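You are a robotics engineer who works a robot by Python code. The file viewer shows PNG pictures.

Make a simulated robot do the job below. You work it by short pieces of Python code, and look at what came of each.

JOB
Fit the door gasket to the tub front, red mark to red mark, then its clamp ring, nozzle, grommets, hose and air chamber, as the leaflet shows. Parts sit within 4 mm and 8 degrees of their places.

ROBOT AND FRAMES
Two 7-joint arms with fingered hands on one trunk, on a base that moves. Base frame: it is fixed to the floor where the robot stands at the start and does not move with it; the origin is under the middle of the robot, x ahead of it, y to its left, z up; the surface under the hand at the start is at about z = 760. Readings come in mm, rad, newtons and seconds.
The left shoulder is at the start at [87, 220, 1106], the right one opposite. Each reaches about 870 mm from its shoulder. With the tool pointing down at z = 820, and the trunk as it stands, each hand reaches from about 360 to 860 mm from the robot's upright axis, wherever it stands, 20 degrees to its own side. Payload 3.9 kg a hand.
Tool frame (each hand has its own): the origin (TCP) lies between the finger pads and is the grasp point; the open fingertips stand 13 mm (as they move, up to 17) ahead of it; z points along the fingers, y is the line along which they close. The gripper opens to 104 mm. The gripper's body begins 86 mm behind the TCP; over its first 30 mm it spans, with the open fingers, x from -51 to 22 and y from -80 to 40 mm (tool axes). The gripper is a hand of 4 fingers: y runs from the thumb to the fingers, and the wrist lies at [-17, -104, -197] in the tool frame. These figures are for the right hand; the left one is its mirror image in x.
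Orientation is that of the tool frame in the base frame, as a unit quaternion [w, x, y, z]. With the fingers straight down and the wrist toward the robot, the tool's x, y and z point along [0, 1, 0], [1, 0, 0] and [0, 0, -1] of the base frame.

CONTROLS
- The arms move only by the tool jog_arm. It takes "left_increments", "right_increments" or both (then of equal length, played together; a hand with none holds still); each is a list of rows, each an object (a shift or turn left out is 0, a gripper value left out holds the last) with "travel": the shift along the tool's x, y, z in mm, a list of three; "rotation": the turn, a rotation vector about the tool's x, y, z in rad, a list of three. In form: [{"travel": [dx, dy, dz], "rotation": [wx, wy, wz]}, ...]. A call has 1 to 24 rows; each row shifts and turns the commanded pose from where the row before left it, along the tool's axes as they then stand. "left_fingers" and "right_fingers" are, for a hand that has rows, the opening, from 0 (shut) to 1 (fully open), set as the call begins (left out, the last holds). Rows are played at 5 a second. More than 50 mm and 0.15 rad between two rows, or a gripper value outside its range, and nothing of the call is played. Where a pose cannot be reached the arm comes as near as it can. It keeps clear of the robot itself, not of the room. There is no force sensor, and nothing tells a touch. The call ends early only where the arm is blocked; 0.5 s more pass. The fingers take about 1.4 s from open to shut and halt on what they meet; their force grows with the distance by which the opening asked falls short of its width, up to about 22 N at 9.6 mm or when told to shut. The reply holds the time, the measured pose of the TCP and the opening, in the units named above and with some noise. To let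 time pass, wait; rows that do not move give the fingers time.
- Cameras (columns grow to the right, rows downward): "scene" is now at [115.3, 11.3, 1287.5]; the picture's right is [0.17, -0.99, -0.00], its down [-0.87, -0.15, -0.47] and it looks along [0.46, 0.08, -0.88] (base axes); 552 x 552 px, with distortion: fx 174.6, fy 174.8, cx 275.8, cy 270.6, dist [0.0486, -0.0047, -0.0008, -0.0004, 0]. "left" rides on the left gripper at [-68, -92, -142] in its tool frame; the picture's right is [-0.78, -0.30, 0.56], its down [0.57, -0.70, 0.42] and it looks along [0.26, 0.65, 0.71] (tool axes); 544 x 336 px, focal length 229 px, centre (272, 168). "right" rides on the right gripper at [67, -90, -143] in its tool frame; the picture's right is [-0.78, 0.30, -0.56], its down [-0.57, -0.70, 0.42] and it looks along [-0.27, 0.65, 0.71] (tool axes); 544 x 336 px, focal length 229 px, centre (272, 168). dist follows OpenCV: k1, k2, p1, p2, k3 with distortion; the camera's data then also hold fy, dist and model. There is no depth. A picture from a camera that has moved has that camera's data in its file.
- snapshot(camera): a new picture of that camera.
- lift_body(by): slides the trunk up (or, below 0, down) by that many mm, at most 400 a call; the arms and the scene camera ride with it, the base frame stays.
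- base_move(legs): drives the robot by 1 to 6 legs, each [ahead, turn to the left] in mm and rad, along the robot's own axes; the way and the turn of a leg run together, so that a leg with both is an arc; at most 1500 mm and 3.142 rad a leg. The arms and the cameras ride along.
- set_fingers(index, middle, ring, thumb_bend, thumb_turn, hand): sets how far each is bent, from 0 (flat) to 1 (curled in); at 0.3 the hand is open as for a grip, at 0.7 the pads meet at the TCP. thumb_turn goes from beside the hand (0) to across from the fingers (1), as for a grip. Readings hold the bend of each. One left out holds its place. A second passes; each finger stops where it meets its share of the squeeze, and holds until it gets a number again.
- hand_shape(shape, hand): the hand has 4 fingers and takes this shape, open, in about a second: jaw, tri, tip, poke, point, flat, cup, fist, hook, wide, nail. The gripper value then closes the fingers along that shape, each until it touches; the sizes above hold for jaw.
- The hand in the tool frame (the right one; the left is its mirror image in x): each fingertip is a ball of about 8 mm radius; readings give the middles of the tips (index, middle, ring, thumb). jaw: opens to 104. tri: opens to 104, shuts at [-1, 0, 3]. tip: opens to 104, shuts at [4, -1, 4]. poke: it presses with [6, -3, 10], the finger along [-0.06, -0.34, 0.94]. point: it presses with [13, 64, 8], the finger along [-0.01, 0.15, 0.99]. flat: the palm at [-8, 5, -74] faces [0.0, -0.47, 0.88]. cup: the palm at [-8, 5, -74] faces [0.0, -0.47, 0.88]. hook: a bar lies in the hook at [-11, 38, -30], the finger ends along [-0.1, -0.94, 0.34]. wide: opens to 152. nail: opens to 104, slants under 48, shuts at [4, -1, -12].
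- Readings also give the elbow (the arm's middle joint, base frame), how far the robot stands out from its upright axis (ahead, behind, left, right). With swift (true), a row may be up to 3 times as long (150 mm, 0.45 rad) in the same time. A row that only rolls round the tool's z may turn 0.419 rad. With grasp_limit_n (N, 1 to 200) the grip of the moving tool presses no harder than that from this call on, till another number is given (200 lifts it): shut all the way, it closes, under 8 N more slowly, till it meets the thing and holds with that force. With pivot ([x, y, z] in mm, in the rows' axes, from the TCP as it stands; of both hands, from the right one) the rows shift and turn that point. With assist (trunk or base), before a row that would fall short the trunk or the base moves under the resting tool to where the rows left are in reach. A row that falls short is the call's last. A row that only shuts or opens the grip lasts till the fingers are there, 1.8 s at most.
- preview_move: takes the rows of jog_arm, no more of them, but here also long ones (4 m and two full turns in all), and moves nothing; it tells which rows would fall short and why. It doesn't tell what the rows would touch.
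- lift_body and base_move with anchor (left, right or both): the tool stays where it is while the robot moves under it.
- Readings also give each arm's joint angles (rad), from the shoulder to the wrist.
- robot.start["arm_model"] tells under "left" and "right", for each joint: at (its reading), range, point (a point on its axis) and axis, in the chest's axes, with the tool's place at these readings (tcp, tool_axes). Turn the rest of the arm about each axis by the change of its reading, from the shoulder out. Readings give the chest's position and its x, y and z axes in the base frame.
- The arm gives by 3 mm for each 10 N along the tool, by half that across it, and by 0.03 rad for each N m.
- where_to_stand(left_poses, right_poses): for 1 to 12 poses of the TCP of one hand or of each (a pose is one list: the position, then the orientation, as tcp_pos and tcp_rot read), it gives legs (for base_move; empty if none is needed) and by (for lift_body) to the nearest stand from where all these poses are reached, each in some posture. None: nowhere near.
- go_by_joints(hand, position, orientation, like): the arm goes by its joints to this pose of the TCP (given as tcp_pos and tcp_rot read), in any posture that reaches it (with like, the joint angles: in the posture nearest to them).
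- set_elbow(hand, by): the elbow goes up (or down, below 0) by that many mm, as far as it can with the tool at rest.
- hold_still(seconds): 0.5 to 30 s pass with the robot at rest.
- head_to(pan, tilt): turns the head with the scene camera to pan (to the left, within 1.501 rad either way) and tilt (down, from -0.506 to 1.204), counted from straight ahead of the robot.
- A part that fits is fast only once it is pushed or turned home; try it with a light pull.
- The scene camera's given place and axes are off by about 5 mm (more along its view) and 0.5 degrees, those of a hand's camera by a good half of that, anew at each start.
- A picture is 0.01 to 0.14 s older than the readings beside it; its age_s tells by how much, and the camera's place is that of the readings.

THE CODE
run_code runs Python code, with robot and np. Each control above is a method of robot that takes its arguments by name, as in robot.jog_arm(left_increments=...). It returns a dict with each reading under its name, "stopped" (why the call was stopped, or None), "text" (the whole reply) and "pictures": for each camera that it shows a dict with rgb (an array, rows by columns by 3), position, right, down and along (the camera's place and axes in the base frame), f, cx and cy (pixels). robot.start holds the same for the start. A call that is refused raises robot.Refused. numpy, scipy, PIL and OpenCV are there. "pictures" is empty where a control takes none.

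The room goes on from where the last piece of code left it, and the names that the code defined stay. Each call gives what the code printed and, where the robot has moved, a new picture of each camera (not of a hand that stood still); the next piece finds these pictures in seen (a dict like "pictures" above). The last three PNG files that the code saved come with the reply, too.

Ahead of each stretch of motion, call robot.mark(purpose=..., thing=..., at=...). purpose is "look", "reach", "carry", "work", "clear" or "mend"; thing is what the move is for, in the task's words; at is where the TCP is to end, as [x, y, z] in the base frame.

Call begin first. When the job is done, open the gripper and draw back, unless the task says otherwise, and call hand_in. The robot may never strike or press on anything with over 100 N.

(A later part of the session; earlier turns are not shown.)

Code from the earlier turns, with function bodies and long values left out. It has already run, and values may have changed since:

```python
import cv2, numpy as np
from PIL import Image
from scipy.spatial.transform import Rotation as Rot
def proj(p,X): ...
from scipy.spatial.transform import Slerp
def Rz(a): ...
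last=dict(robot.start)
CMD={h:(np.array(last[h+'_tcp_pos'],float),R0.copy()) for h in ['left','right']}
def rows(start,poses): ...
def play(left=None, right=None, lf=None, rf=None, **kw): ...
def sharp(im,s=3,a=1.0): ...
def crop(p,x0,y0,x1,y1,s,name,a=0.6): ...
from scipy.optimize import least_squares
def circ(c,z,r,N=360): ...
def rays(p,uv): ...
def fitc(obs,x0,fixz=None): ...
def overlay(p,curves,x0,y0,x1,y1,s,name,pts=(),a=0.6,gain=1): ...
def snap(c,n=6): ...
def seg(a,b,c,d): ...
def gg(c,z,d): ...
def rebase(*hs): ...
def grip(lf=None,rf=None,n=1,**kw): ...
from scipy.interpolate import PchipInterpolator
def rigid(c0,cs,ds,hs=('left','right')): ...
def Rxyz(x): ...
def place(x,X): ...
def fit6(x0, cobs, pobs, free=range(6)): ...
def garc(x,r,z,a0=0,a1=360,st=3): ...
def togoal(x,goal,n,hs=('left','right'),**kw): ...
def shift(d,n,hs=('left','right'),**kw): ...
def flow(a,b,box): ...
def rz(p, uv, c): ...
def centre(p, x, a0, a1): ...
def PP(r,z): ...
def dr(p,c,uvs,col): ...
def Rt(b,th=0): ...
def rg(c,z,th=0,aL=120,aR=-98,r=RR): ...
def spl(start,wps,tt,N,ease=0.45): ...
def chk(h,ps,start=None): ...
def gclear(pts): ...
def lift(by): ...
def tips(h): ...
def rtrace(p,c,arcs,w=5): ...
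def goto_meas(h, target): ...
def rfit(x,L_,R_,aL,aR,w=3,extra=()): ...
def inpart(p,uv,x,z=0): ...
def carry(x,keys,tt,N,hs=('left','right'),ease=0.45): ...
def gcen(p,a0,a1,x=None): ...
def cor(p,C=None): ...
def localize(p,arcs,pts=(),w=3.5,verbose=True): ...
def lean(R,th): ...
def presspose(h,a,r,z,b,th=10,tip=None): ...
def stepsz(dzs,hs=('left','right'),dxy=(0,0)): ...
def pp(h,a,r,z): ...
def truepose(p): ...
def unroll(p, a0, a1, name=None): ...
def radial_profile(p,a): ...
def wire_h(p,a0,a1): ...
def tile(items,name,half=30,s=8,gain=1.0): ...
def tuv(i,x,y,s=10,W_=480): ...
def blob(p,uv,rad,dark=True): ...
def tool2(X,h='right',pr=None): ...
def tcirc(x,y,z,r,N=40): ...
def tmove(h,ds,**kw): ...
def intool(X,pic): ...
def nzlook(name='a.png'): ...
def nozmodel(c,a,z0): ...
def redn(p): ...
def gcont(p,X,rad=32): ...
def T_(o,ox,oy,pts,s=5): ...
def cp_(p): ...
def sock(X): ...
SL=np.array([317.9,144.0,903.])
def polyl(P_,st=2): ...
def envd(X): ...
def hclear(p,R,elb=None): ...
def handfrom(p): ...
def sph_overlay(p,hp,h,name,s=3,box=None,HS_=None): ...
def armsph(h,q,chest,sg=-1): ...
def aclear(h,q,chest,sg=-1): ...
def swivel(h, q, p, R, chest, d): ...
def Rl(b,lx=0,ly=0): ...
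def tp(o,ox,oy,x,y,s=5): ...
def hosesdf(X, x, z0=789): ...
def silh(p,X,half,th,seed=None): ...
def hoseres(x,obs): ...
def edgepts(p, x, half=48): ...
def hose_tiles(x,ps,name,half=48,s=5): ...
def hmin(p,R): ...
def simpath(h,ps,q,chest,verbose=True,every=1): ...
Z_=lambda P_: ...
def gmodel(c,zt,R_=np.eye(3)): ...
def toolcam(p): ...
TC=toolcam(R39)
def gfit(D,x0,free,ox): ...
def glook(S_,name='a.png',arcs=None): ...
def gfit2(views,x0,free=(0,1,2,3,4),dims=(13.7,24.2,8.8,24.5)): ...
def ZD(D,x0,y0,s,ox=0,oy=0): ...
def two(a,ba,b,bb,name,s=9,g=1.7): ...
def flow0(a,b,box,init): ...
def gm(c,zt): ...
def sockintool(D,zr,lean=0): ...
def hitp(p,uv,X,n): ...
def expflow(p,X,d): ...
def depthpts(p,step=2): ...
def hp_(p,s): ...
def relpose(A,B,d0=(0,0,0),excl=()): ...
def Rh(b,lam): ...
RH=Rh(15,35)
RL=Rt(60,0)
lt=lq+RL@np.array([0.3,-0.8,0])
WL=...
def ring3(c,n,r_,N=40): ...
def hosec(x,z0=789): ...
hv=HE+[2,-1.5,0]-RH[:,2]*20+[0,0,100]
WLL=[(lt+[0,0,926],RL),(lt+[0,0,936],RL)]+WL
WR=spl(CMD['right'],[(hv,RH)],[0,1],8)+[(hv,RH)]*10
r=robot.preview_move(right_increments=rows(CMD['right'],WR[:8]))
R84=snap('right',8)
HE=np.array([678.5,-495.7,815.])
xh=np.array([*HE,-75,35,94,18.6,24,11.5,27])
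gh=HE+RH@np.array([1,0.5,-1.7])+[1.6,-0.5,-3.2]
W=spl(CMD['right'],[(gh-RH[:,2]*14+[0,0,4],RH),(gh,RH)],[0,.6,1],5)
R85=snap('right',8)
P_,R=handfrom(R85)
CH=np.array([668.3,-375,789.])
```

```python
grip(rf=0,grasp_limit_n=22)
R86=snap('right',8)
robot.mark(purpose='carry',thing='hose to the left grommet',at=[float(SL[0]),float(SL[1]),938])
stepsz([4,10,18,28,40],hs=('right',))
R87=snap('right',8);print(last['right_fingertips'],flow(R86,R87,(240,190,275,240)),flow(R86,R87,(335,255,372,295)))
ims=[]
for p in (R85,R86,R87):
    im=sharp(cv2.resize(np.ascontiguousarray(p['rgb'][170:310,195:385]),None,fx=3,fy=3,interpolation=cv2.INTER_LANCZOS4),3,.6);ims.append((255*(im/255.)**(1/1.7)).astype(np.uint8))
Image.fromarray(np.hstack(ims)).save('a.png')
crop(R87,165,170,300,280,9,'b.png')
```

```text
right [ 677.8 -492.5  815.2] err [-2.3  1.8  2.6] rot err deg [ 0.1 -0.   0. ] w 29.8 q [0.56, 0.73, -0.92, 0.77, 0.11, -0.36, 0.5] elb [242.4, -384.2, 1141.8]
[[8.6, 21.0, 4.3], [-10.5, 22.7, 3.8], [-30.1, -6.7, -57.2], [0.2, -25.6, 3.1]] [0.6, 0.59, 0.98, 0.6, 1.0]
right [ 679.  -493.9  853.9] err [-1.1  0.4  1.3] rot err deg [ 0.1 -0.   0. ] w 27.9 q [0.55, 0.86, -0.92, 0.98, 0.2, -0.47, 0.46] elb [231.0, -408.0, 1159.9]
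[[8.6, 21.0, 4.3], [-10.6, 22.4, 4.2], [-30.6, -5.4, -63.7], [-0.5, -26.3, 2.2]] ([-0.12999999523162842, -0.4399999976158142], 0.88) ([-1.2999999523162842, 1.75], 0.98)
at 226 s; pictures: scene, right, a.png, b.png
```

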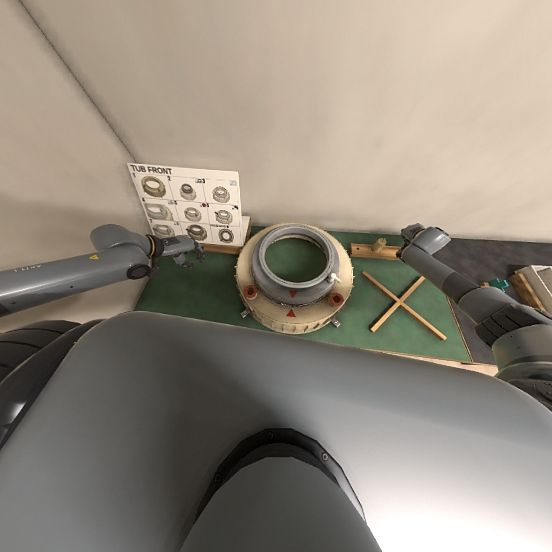

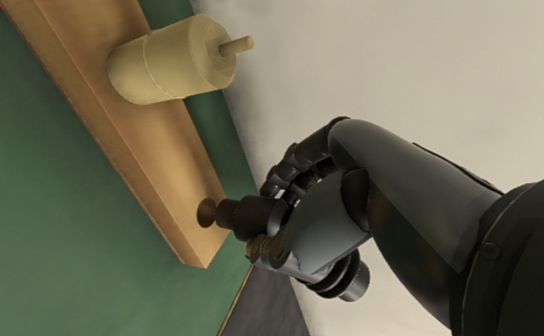

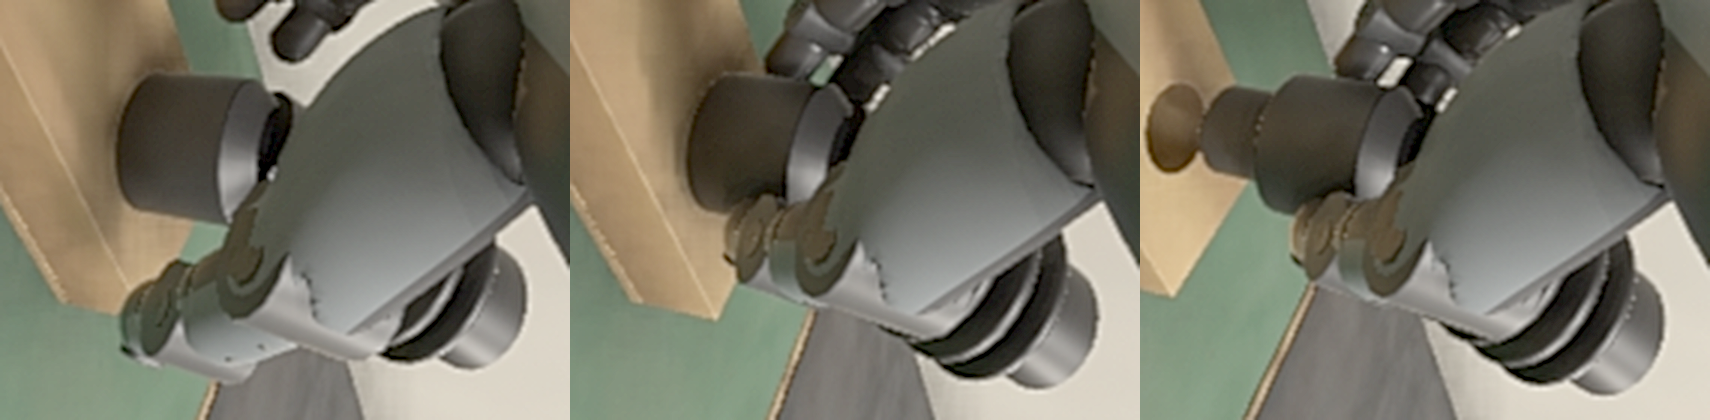

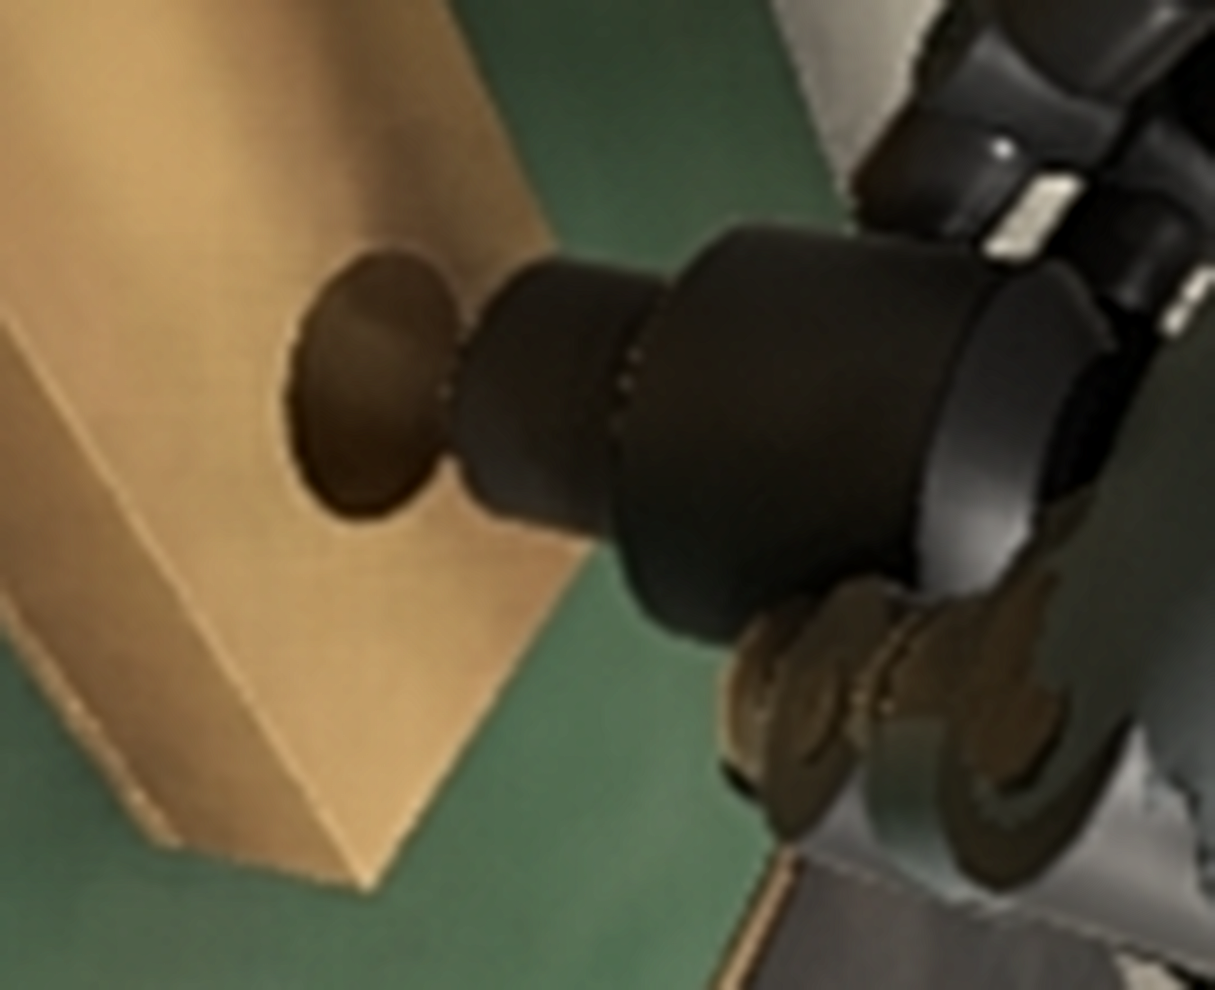

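```python
ims=[]
for p in (R85,R87):
    im=sharp(cv2.resize(np.ascontiguousarray(p['rgb'][235:310,295:380]),None,fx=9,fy=9,interpolation=cv2.INTER_LANCZOS4),8,.6);ims.append((255*(im/255.)**(1/1.7)).astype(np.uint8))
Image.fromarray(np.hstack(ims)).save('a.png')
im=sharp(cv2.resize(np.ascontiguousarray(R85['rgb'][170:280,165:300]),None,fx=9,fy=9,interpolation=cv2.INTER_LANCZOS4),8,.6);Image.fromarray((255*(im/255.)**(1/1.4)).astype(np.uint8)).save('b.png')
```

```text
at 226 s; pictures: a.png, b.png
```

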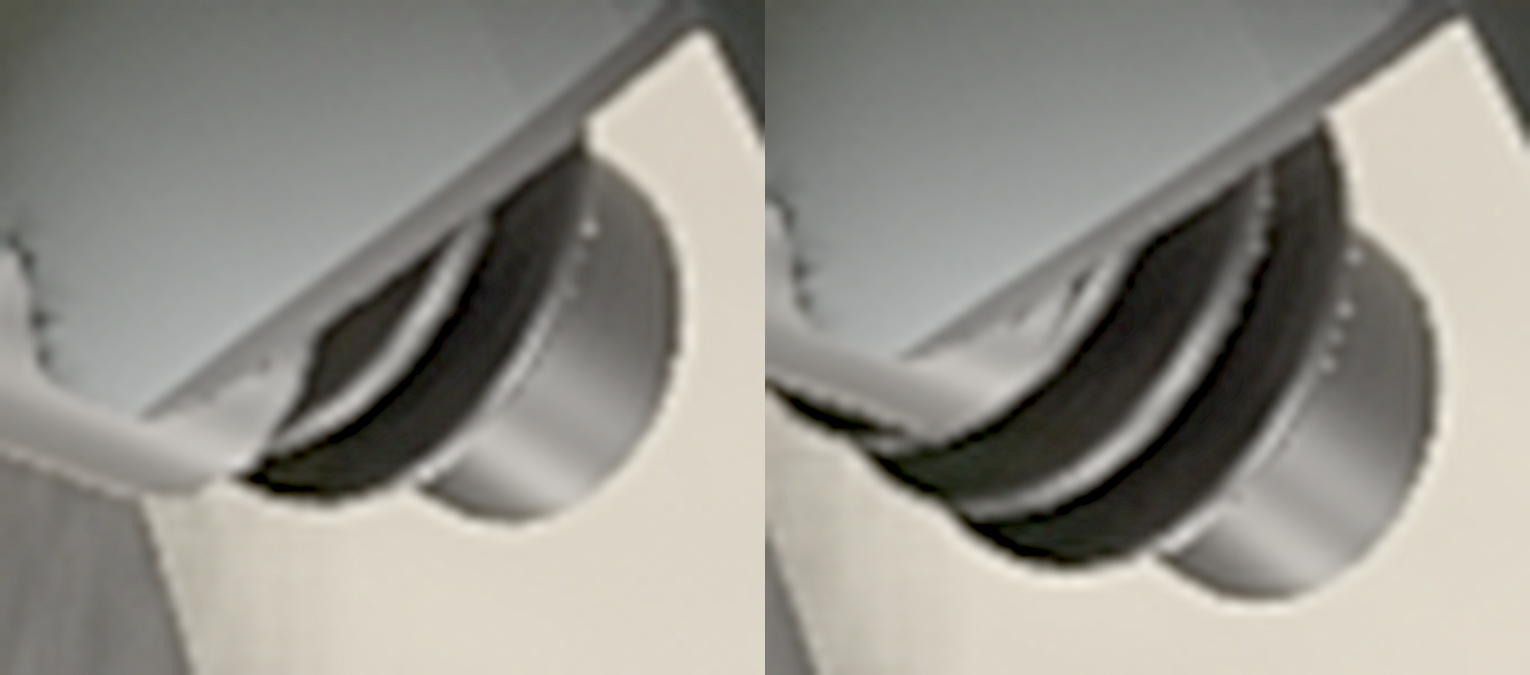

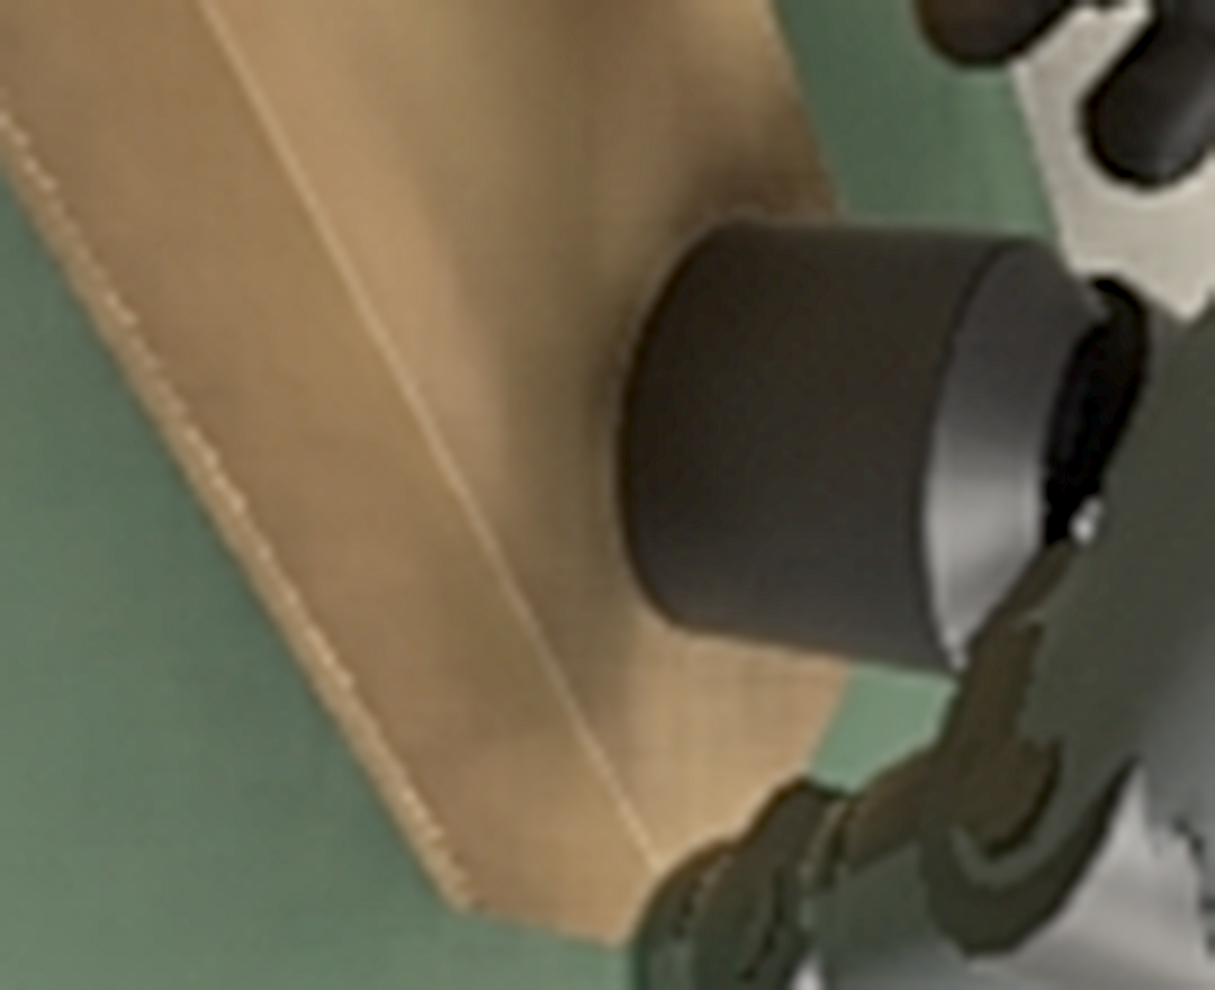

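```python
HD=dict(r=18.6,ze=26,al=35,L=94,s0=24,pt=11.5,rb=27,rs=13,ls=22)
def cyl_(a,rad,lo,hi,r_):
    dx=rad-r_;dz=np.maximum(lo-a,a-hi);return np.minimum(np.maximum(dx,dz),0)+np.hypot(np.maximum(dx,0),np.maximum(dz,0))
def hsd(Y,k,D):
    rr=np.hypot(Y[...,0],Y[...,1])
    if k=='cuff': return cyl_(Y[...,2],rr,0,D['ze']+4,D['r'])
    if k=='stem': return cyl_(Y[...,2],rr,-D['ls'],5,D['rs'])
    d=np.array([np.cos(np.radians(D['al'])),0,np.sin(np.radians(D['al']))]);Y=Y-[0,0,D['ze']];s=Y@d;rad=np.linalg.norm(Y-s[...,None]*d,axis=-1)
    if k=='end': return cyl_(s,rad,60,D['L'],D['r'])
    if k=='tube': return cyl_(s,rad,0,30,D['r'])
    return np.min([np.hypot(s-D['s0']-i*D['pt'],np.maximum(rad-D['rb']+2,0))-2 for i in range(5)],0)
def hR(x): return Rot.from_rotvec(np.radians([x[3],x[4],0])).as_matrix()@Rz(x[5])
def hfit(views,x0,free=range(6),dfree=(),D=HD,prior=None):
    x0=np.array(x0,float);free=list(free);vs=[(q,{k:rays(q,v) for k,v in O.items()}) for q,O in views]
    def f(y):
        x=x0.copy();x[free]=y[:len(free)];D_=dict(D,**dict(zip(dfree,y[len(free):])));R=hR(x);o=[]
        for q,ds in vs:
            ol=(q['position']-x[:3])@R
            for k,d in ds.items():
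                dl=d@R;t=(-ol+[30,0,30])@dl.T;Y=ol+dl[:,None]*(t[:,None]+np.arange(-100,100,0.25))[...,None];o.append(hsd(Y,k,D_).min(1))
        if prior is not None: o.append((x-x0)/prior)
        return np.concatenate(o)
    r=least_squares(f,np.r_[x0[free],[D[k] for k in dfree]],diff_step=None,x_scale=1.0,loss='soft_l1',f_scale=0.5,jac='3-point');x=x0.copy();x[free]=r.x[:len(free)]
    return np.round(x,1),dict(zip(dfree,np.round(r.x[len(free):],1))),round(float(np.std(r.fun)),2)
def wcam(p,R):
    # the hand camera with the TCP at the origin and the tool turned as R
    return dict(TC,position=R@TC['position'],right=R@TC['right'],down=R@TC['down'],along=R@TC['along'])
O85={**ZD(dict(cuff=[(735,222),(680,250),(635,350),(620,450),(630,560),(680,622),(850,224),(980,236),(800,645),(920,667)]),165,170,9),**ZD(dict(end=[(620,170),(665,220),(682,300),(660,410),(600,490),(520,521),(450,505)],ring=[(585,135),(385,490),(320,498),(255,485)]),295,235,9)}
O87={**ZD(dict(cuff=[(750,224),(690,255),(610,560),(670,630),(850,232),(950,245)],stem=[(560,258),(500,285),(460,350),(455,430),(490,510),(600,262),(660,273),(540,528),(595,538)]),165,170,9),**ZD(dict(end=[(1380,245),(1420,295),(1439,380),(1418,480),(1350,570),(1270,600),(1200,585)],ring=[(1325,120),(1345,200),(1130,562),(1060,570),(990,545)]),295,235,9,765)}
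q_=wcam(None,RH)
x85,d85,e=hfit([(q_,O85)],[0,0,-26,0,0,-75],[0,1,2,5],['r','L','rb']);print(x85,d85,e)
print(hfit([(q_,O85)],[0,0,-26,0,0,-75],[0,1,2,5]))
HD.update(d85)
print(hfit([(q_,O87)],x85,range(6),['rs','ls'],prior=np.array([3,3,3,8,8,20])))
print(hfit([(q_,O87)],x85,[0,1,2,5],['rs','ls'],prior=np.array([3,3,3,8,8,20])))
hl=ZD(dict(h=[(380,248),(440,280),(440,470),(360,521),(305,490),(287,400),(310,305)]),165,170,9)['h']
print('rack hole',fitc([(q_,hl)],[0,0,14,x85[2]-39],x85[2]-39))
```

```text
[  0.9  -4.3 -26.3   0.    0.  -74.1] {'r': np.float64(18.8), 'L': np.float64(94.0), 'rb': np.float64(26.2)} 0.2
(array([  0.9,  -4.1, -26.4,   0. ,   0. , -74. ]), {}, 0.39)
(array([  0.1,  -3.4, -25.8,   1.8,  -4.2, -74.8]), {'rs': np.float64(12.9), 'ls': np.float64(22.5)}, 0.23)
(array([  0.5,  -3.4, -26.6,   0. ,   0. , -80.3]), {'rs': np.float64(13.1), 'ls': np.float64(21.7)}, 0.65)
rack hole (array([ -1.6,  -1.1,  13.5, -65.3]), 0.25)
at 226 s; pictures: none, as the robot has not moved
```

```python
HD.update(rs=12.9,ls=22.5)
x87=np.array([0.1,-3.4,-25.8,1.8,-4.2,-75.2])
HT=(RH.T@x87[:3],RH.T@hR(x87))   # hose frame in the tool
def hose_goal(zb,hd=136.2,xy=SL[:2]):
    R=Rz(hd)@HT[1].T;return np.r_[xy,zb]-R@HT[0],R
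OFF=np.array([2.5,-1.0,-1.0])
pg,RG=hose_goal(948);pg=pg+OFF;print(pg,np.round(RG,2))
p0=CMD['right'][0]
kt=[0,3,6.5,11,16,20.5,24,26,29]
kp=[p0,p0+[-22,4,75],[590,-420,1010],[520,-260,1055],[440,-70,1072],[370,70,1065],pg+[8,-14,72],pg+[0,0,40],pg]
PP_=PchipInterpolator(kt,np.array(kp,float))(np.arange(1,30));hd=np.interp(np.arange(1,30),[0,0.6,26.3,29],[0,0,211.4,211.4])
Rend=Rz(-211.4)@RG;sl=Slerp([0,1],Rot.from_matrix([RH,Rend]))
W=[(p_,Rz(h_)@sl(h_/211.4).as_matrix()) for p_,h_ in zip(PP_,hd)];chk('right',W)
q=simpath('right',W+[hose_goal(906)],np.array(last['right_joint angles']),last['chest position'],every=3)
def hosepts(p_,R): return p_+(HT[0]+np.array([[0,0,-22],[0,0,0],[40,0,54],[77,0,80],[90,0,65]])@HT[1].T)@R.T
print([int(envd(hosepts(*w)).min()) for w in W],[int(hosepts(*w)[:,0].max()) for w in W],[int(np.linalg.norm(hosepts(*w)[0]-[668,-375,865])) for w in W[:8]])
r=robot.preview_move(right_increments=rows(CMD['right'],W[1::2]+[W[-1],hose_goal(906)]));print(r['text'][:300])
```

```text
[321.1 138.5 972.6] [[ 0.6 -0.7 -0.4]
 [-0.5 -0.7  0.5]
 [-0.6 -0.1 -0.8]]
right 29 max step 42.6 0.144
0 [ 676. -494.  878.] e 0.0 mg 1.07 cam 160 [0.5, 1.0, -0.9, 1.1, 0.3, -0.5, 0.4] [ 221. -430. 1175.]
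3 [ 643. -480.  953.] e 0.0 mg 1.0 kn1 236 [0.6, 1.4, -1.2, 1.5, 0.7, -0.2, 0.0] [ 185. -490. 1279.]
6 [ 582. -406. 1017.] e 0.0 mg 0.05 kn1 192 [1.8, 1.6, -2.5, 1.9, 1.0, 0.2, -0.2] [ 184. -479. 1418.]
9 [ 535. -298. 1049.] e 0.0 mg 0.2 kn1 138 [1.7, 1.7, -2.4, 1.9, -0.0, 0.4, 0.4] [ 162. -488. 1412.]
12 [ 488. -183. 1065.] e 0.0 mg 0.51 tipf 77 [1.5, 1.6, -2.1, 2.0, -0.4, 0.6, 0.6] [ 188. -483. 1401.]
15 [ 440.  -70. 1072.] e 0.0 mg 0.52 tipt 89 [1.5, 1.4, -1.9, 2.0, -0.5, 0.7, 0.6] [ 253. -454. 1383.]
18 [ 392.   31. 1068.] e 0.0 mg 0.65 tipf 77 [1.5, 1.0, -1.7, 1.9, -0.6, 0.9, 0.6] [ 326. -386. 1356.]
21 [ 349.   98. 1059.] e 0.0 mg 0.86 tipt 72 [1.5, 0.7, -1.7, 1.7, -0.7, 1.2, 0.5] [ 369. -301. 1330.]
24 [ 324.  134. 1030.] e 0.0 mg 0.59 tipt 68 [1.5, 0.4, -1.7, 1.4, -0.7, 1.4, 0.2] [ 379. -215. 1307.]
27 [321. 138. 985.] e 0.0 mg 0.5 kn1 37 [1.5, 0.2, -1.7, 1.2, -0.8, 1.5, 0.0] [ 373. -176. 1283.]
29 [319. 139. 932.] e 0.0 mg 0.53 kn1 6 [1.4, 0.1, -1.8, 1.1, -0.8, 1.5, -0.1] [ 363. -164. 1251.]
worst 0.0 0.05 6.0
[293, 288, 283, 271, 251, 229, 208, 183, 158, 139, 121, 94, 63, 44, 47, 64, 79, 75, 57, 42, 38, 38, 46, 55, 53, 46, 40, 39, 39] [699, 704, 706, 702, 691, 677, 666, 655, 643, 629, 613, 594, 573, 551, 527, 501, 474, 446, 417, 389, 365, 351, 338, 329, 323, 320, 320, 320, 320] [126, 120, 118, 116, 117, 125, 137, 153]
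every row is in reach
right fingertips at the last pose, as now bent (base frame): [[305.0, 122.0, 923.0], [292.0, 131.0, 935.0], [325.0, 130.0, 1003.0], [333.0, 161.0, 933.0]]
at 226 s; pictures: scene
```

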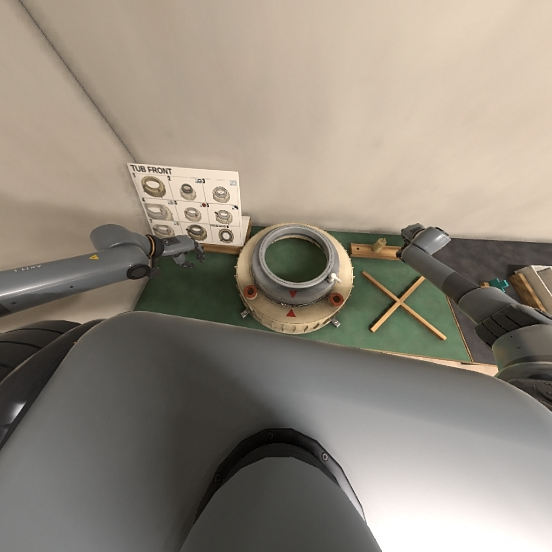

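```python
play(right=W[:24])
if not last.get('stopped'):
    q=simpath('right',W[24:]+[hose_goal(908)],np.array(last['right_joint angles']),last['chest position'],verbose=False)
    play(right=W[24:])
R88=snap('right',8);L88=snap('left',8);S88=snap('scene',6);print(last['right_fingertips'],last['chest position'],flow(R87,R88,(240,190,275,240)),flow(R87,R88,(335,255,372,295)))
crop(S88,200,230,320,330,8,'a.png');crop(L88,380,0,544,130,7,'b.png');crop(R88,150,160,310,290,7,'c.png')
```

```text
right [ 325.2  124.9 1044.7] err [-3.9  0.4  0.1] rot err deg [-0.2  0.1 -0.1] w 27.4 q [1.73, 0.45, -1.95, 1.54, -0.41, 1.19, 0.12] elb [378.6, -217.2, 1381.2]
5 [319. 139. 934.] e 0.0 mg 0.53 kn1 7 [1.5, 0.1, -1.9, 1.1, -0.7, 1.4, -0.1] [ 367. -154. 1275.]
worst 0.0 0.53 7.0
right [317.6 138.5 974.5] err [-3.5  0.   1.9] rot err deg [-0.   0.1  0.1] w 27.4 q [1.63, 0.17, -2.0, 1.22, -0.52, 1.37, -0.14] elb [371.2, -153.3, 1326.5]
[[8.6, 19.7, 3.6], [-11.6, 21.0, 4.4], [-30.3, -4.3, -64.0], [0.3, -25.9, 2.8]] [-0.1, 0.6, 1318.9] None None
at 235 s; pictures: scene, right, a.png, b.png, c.png
```

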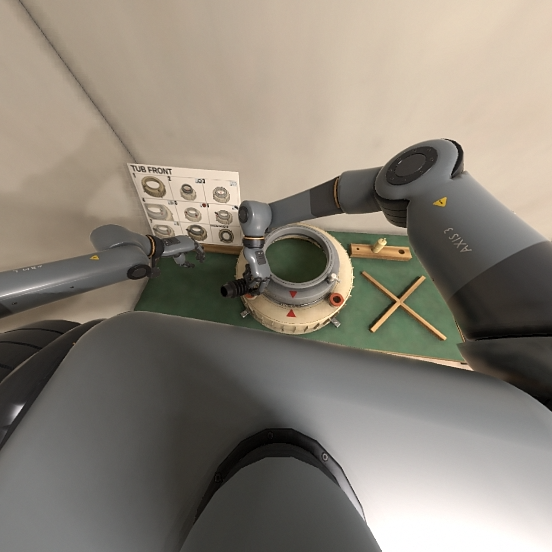

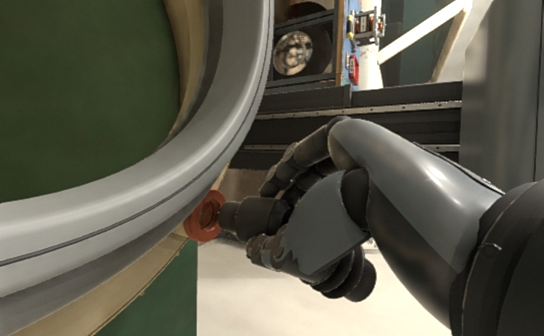

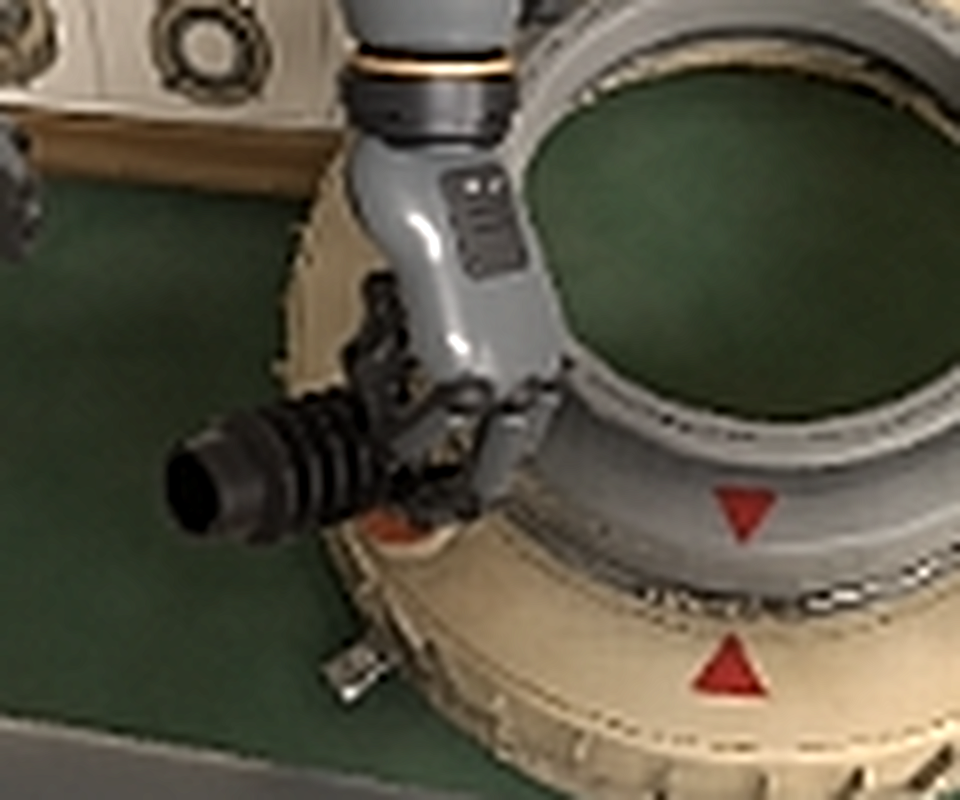

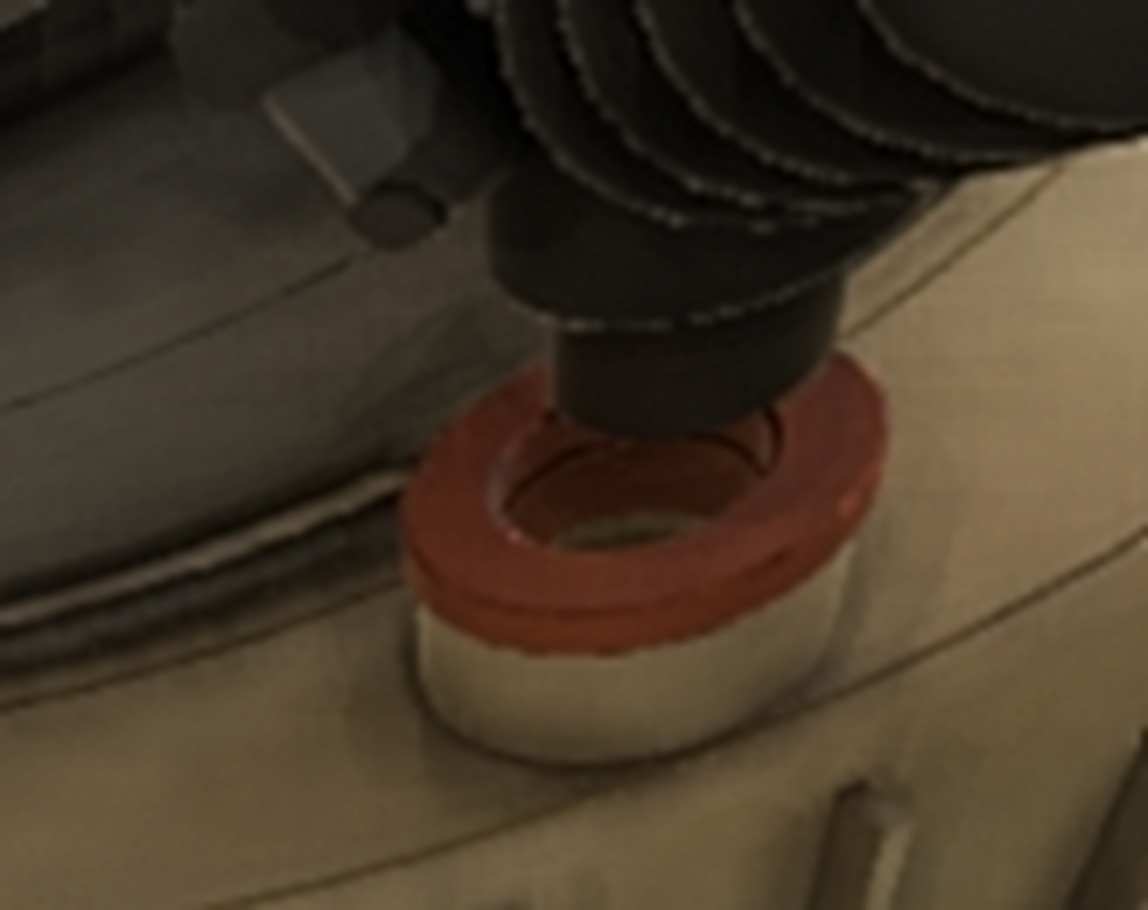

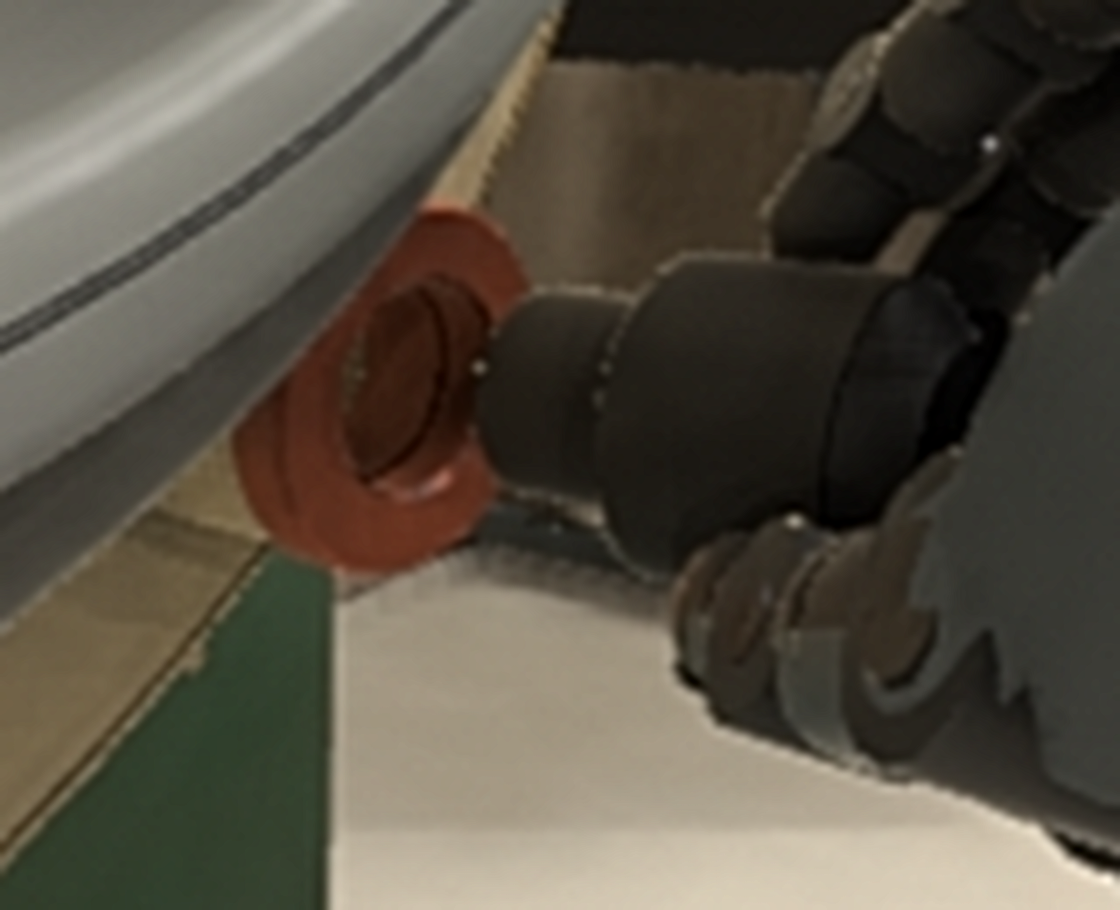

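```python
localize(L88,[('tl',40,175),('to',40,175),('gl',60,150)],w=5);localize(R88,[('gl',60,200),('tl',60,140),('to',60,140)],w=8);localize(S88,[('tl',180,400),('gl',190,440)],w=2.5)
GL=ZD(dict(ht=[(497,490),(520,430),(780,420),(775,465),(720,520),(620,549),(540,545),(505,520)],ot=[(400,510),(440,435),(530,370),(850,362),(887,420),(850,505),(740,575),(600,605),(480,595),(415,555)]),380,0,7)
GR=ZD(dict(ht=[(440,275),(475,290),(450,470),(400,497),(365,483),(342,420),(355,345),(395,295)],ot=[(450,207),(500,235),(525,275),(480,520),(420,565),(292,490),(285,400)]),150,160,7)
print(gfit2([(L88,GL),(R88,GR)],[318,144,912,0,0],(0,1,2),dims=(13.5,23.8,8.8,24.5)),gfit2([(L88,GL)],[318,144,911.8,0,0],(0,1),dims=(13.5,23.8,8.8,24.5)),gfit2([(R88,GR)],[318,144,911.8,0,0],(0,1),dims=(13.5,23.8,8.8,24.5)))
im=sharp(cv2.resize(np.ascontiguousarray(R88['rgb'][235:310,295:385]),None,fx=9,fy=9,interpolation=cv2.INTER_LANCZOS4),8,.6);Image.fromarray((255*(im/255.)**(1/1.7)).astype(np.uint8)).save('a.png')
im=sharp(cv2.resize(np.ascontiguousarray(L88['rgb'][0:70,430:544]),None,fx=11,fy=11,interpolation=cv2.INTER_LANCZOS4),8,.6);Image.fromarray((255*(im/255.)**(1/2.0)).astype(np.uint8)).save('b.png')
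```

```text
left fix [0.75, -2.77, 1.13, 0.1, 0.02, 0.03] med res px 0.09 [19, 44, 23]
right fix [0.22, -2.93, 1.73, 0.01, 0.11, 0.21] med res px 0.08 [45, 12]
scene fix [-0.16, -0.95, 0.42, -0.17, 0.05, -0.13] med res px 0.06 [26, 96]
(array([318.6, 144.8, 913.2,   0. ,   0. ]), 0.74) (array([319. , 143.4, 911.8,   0. ,   0. ]), 0.76) (array([317.1, 145.4, 911.8,   0. ,   0. ]), 0.66)
at 235 s; pictures: a.png, b.png
```

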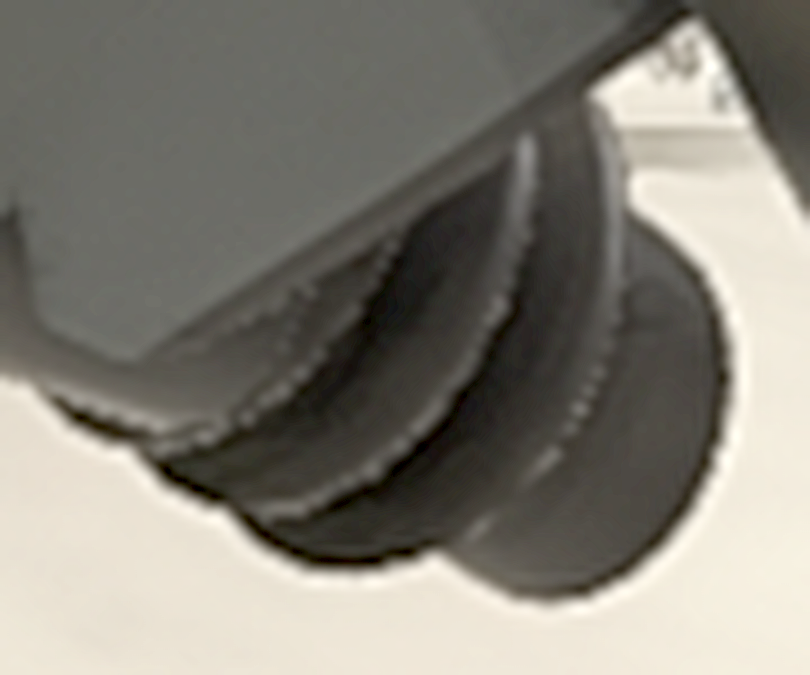

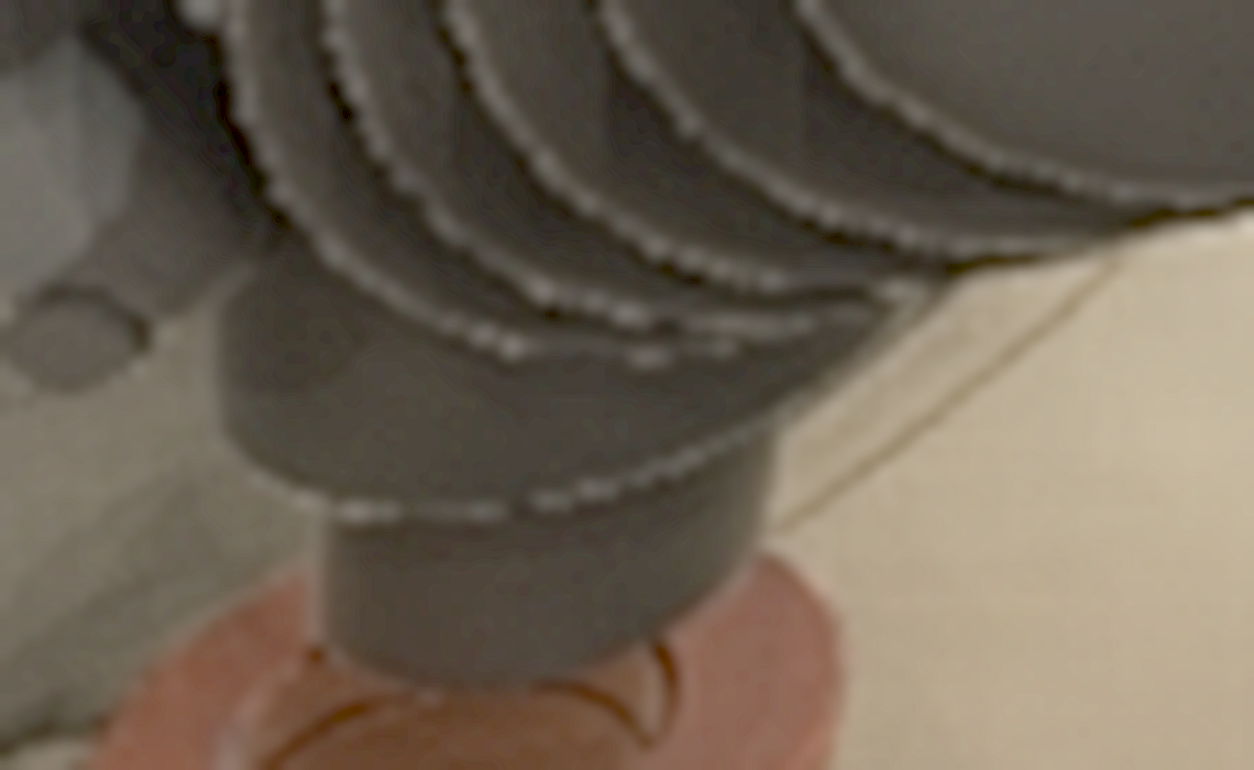

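```python
_hsd=hsd
def hsd(Y,k,D):
    if k[0]=='r' and k[1:].isdigit():
        d=np.array([np.cos(np.radians(D['al'])),0,np.sin(np.radians(D['al']))]);Y=Y-[0,0,D['ze']];s=Y@d;rad=np.linalg.norm(Y-s[...,None]*d,axis=-1)
        return np.hypot(s-D['s0']-int(k[1:])*D['pt'],np.maximum(rad-D['rb']+2,0))-1.3
    return _hsd(Y,k,D)
OL=ZD(dict(stem=[(322,540),(322,620),(370,668),(470,688),(580,676),(690,615),(760,530),(775,450)],cuff=[(218,340),(235,440),(300,495),(400,517),(550,505),(700,460),(800,395)],r0=[(240,60),(280,195),(380,290),(510,348)],r1=[(335,40),(400,180),(540,292),(700,323)],r2=[(460,20),(545,170),(660,250),(770,282)],r3=[(610,15),(690,125),(820,212),(960,248)],r4=[(810,10),(880,95),(1010,165),(1180,198)]),430,0,11)
OR={**ZD(dict(stem=[(545,293),(505,320),(480,380),(482,440),(510,482),(600,296),(560,490),(590,497)],cuff=[(690,262),(650,290),(610,380),(600,470),(620,545),(665,577),(760,264),(850,275)]),150,160,7),**ZD(dict(end=[(660,222),(710,280),(730,370),(710,470),(640,570),(555,600),(480,578)],ring=[(600,110),(628,180),(410,562),(345,570),(275,545)]),295,235,9)}
OS=ZD(dict(end=[(165,490),(180,445),(185,530)],ring=[(260,410),(320,395),(260,546),(320,533)]),200,230,8)
vs=[(cor(L88),OL),(cor(R88),OR),(cor(S88),OS)]
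x0=[318,144,949,0,0,136.2]
print(hfit(vs,x0));print(hfit(vs[:2],x0));print(hfit(vs,x0,dfree=['al','ze','s0','pt','ls']))
print('L only',hfit(vs[:1],x0,prior=np.array([3,3,3,5,5,20])));print('R only',hfit(vs[1:2],x0,prior=np.array([3,3,3,5,5,20])))
```

```text
(array([315.6, 142. , 949.8,  -0.2,   4.4, 140.3]), {}, 1.0)
(array([314.9, 142.9, 951.5,  -0.2,   3.7, 138.6]), {}, 0.84)
(array([314.5, 143.1, 951.3,   1.5,   2.4, 137.6]), {'al': np.float64(37.2), 'ze': np.float64(22.9), 's0': np.float64(21.7), 'pt': np.float64(11.7), 'ls': np.float64(21.4)}, 0.73)
L only (array([315.5, 141.3, 949.6,   1. ,   3.4, 137.2]), {}, 0.42)
R only (array([313.3, 143.3, 951.7,   0.3,   1.5, 139.1]), {}, 0.43)
at 235 s; pictures: none, as the robot has not moved
```

```python
p0,Rc_=CMD['right'];sb=p0+Rc_@(HT[0]+HT[1]@[0,0,-22.5])
dR=Rot.from_rotvec(np.radians([-0.5,-2.5,-1.5])).as_matrix()
p1=sb+dR@(p0-sb)+[4.7,1.9,-12.5];RG=dR@Rc_
play(right=spl(CMD['right'],[(p1+[0,0,4],RG),(p1,RG)],[0,.7,1],4))
R89=snap('right',8);L89=snap('left',8)
def view(p,x0,y0,x1,y1,s,g=1.8):
    im=sharp(cv2.resize(np.ascontiguousarray(p['rgb'][y0:y1,x0:x1]),None,fx=s,fy=s,interpolation=cv2.INTER_LANCZOS4),s*.9,.6);return (255*(im/255.)**(1/g)).astype(np.uint8)
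Image.fromarray(np.hstack([view(L89,430,25,520,115,9),view(R89,180,170,270,260,9)])).save('a.png')
```

```text
right [321.4 140.4 961.8] err [-2.2 -0.4  1.7] rot err deg [-0.3 -0.2  0. ] w 27.4 q [1.63, 0.15, -2.02, 1.22, -0.53, 1.32, -0.1] elb [375.4, -146.1, 1324.0]
at 236 s; pictures: scene, right, a.png
```

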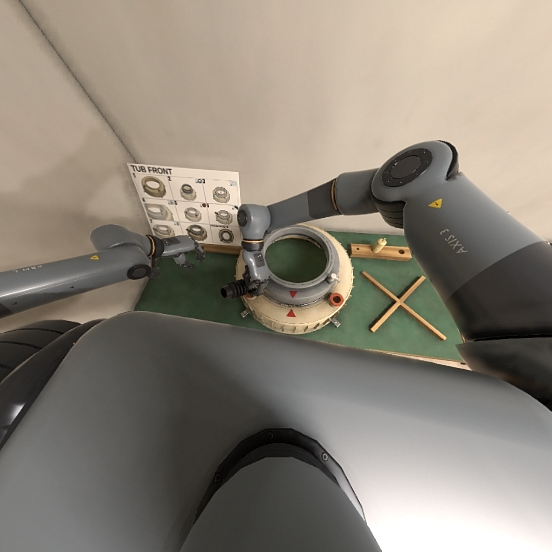

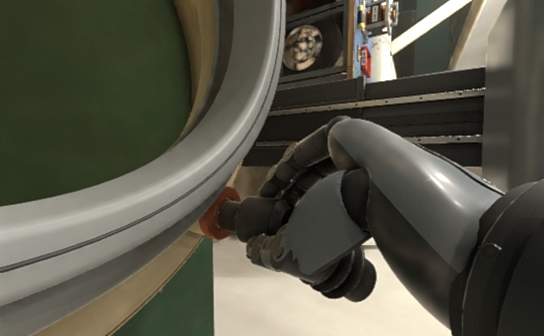

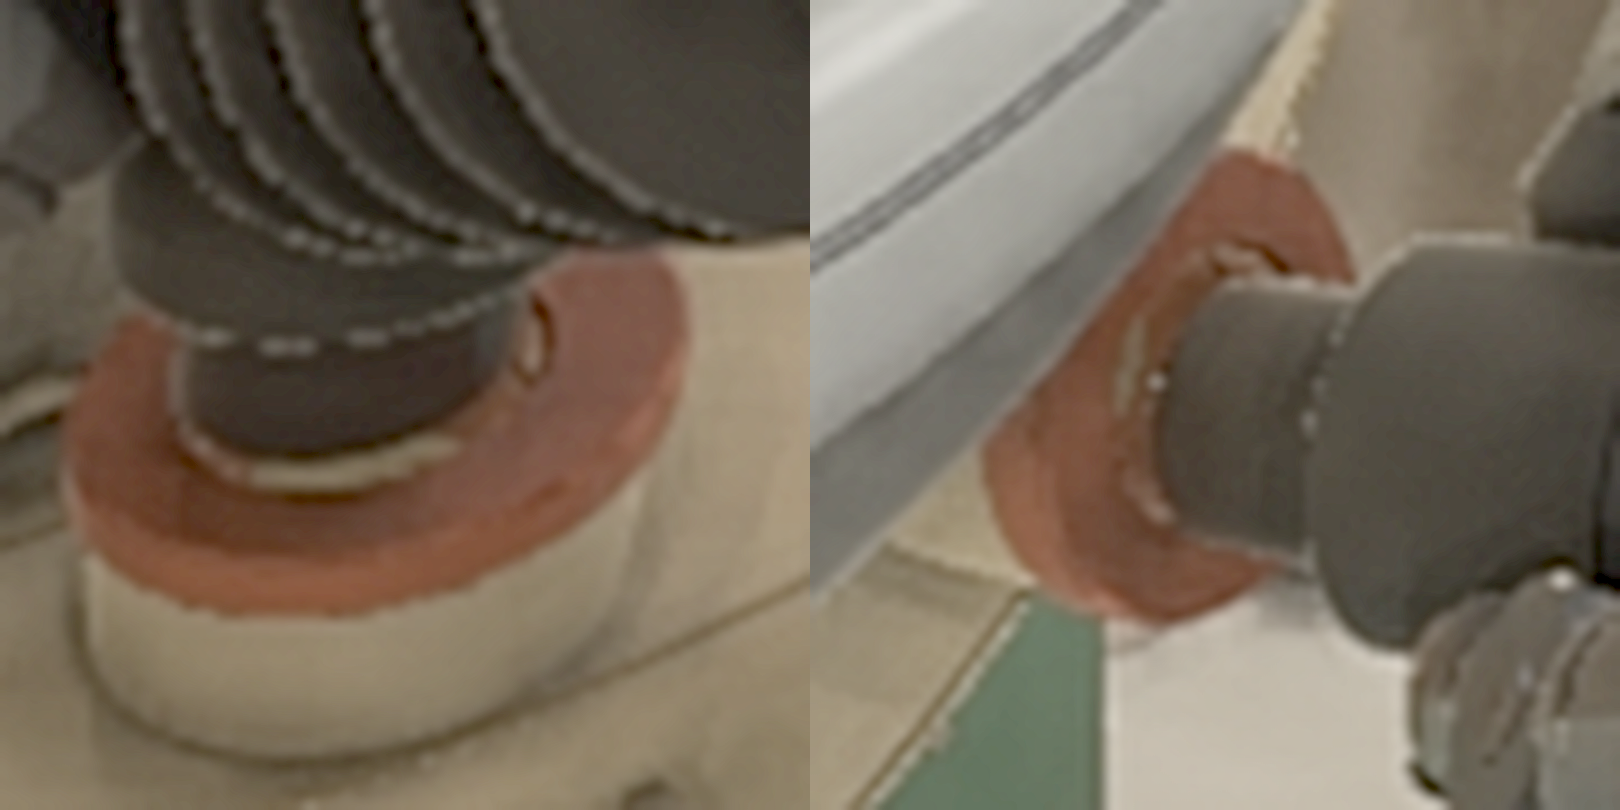

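```python
robot.mark(purpose='carry',thing='hose',at=[323.1,140.1,935])
p,R=CMD['right']
play(right=[(p+[-.5,-.7,-1.5],R),(p+[-.5,-.7,-5],R),(p+[-.5,-.7,-9],R)])
L90=snap('left');R90=snap('right')
print(proj(L90,[[SL[0],SL[1],912]]),proj(R90,[[SL[0],SL[1],912]]))
ul=proj(L90,[[SL[0],SL[1],915]])[0].astype(int);ur=proj(R90,[[SL[0],SL[1],915]])[0].astype(int)
bl=(max(0,min(544-88,ul[0]-44)),max(0,ul[1]-45));br=(max(0,ur[0]-44),max(0,min(336-90,ur[1]-45)))
two(L90,bl,R90,br,'a.png')
two(L89,bl,R89,br,'b.png')
```

```text
right [320.  141.5 956.1] err [-3.1  1.4  5. ] rot err deg [-0.2  0.   0.1] w 27.5 q [1.62, 0.14, -2.02, 1.2, -0.54, 1.32, -0.11] elb [371.9, -150.6, 1322.0]
[[464.9  64.8]] [[230.1 210.6]]
at 237 s; pictures: scene, right, a.png, b.png
```

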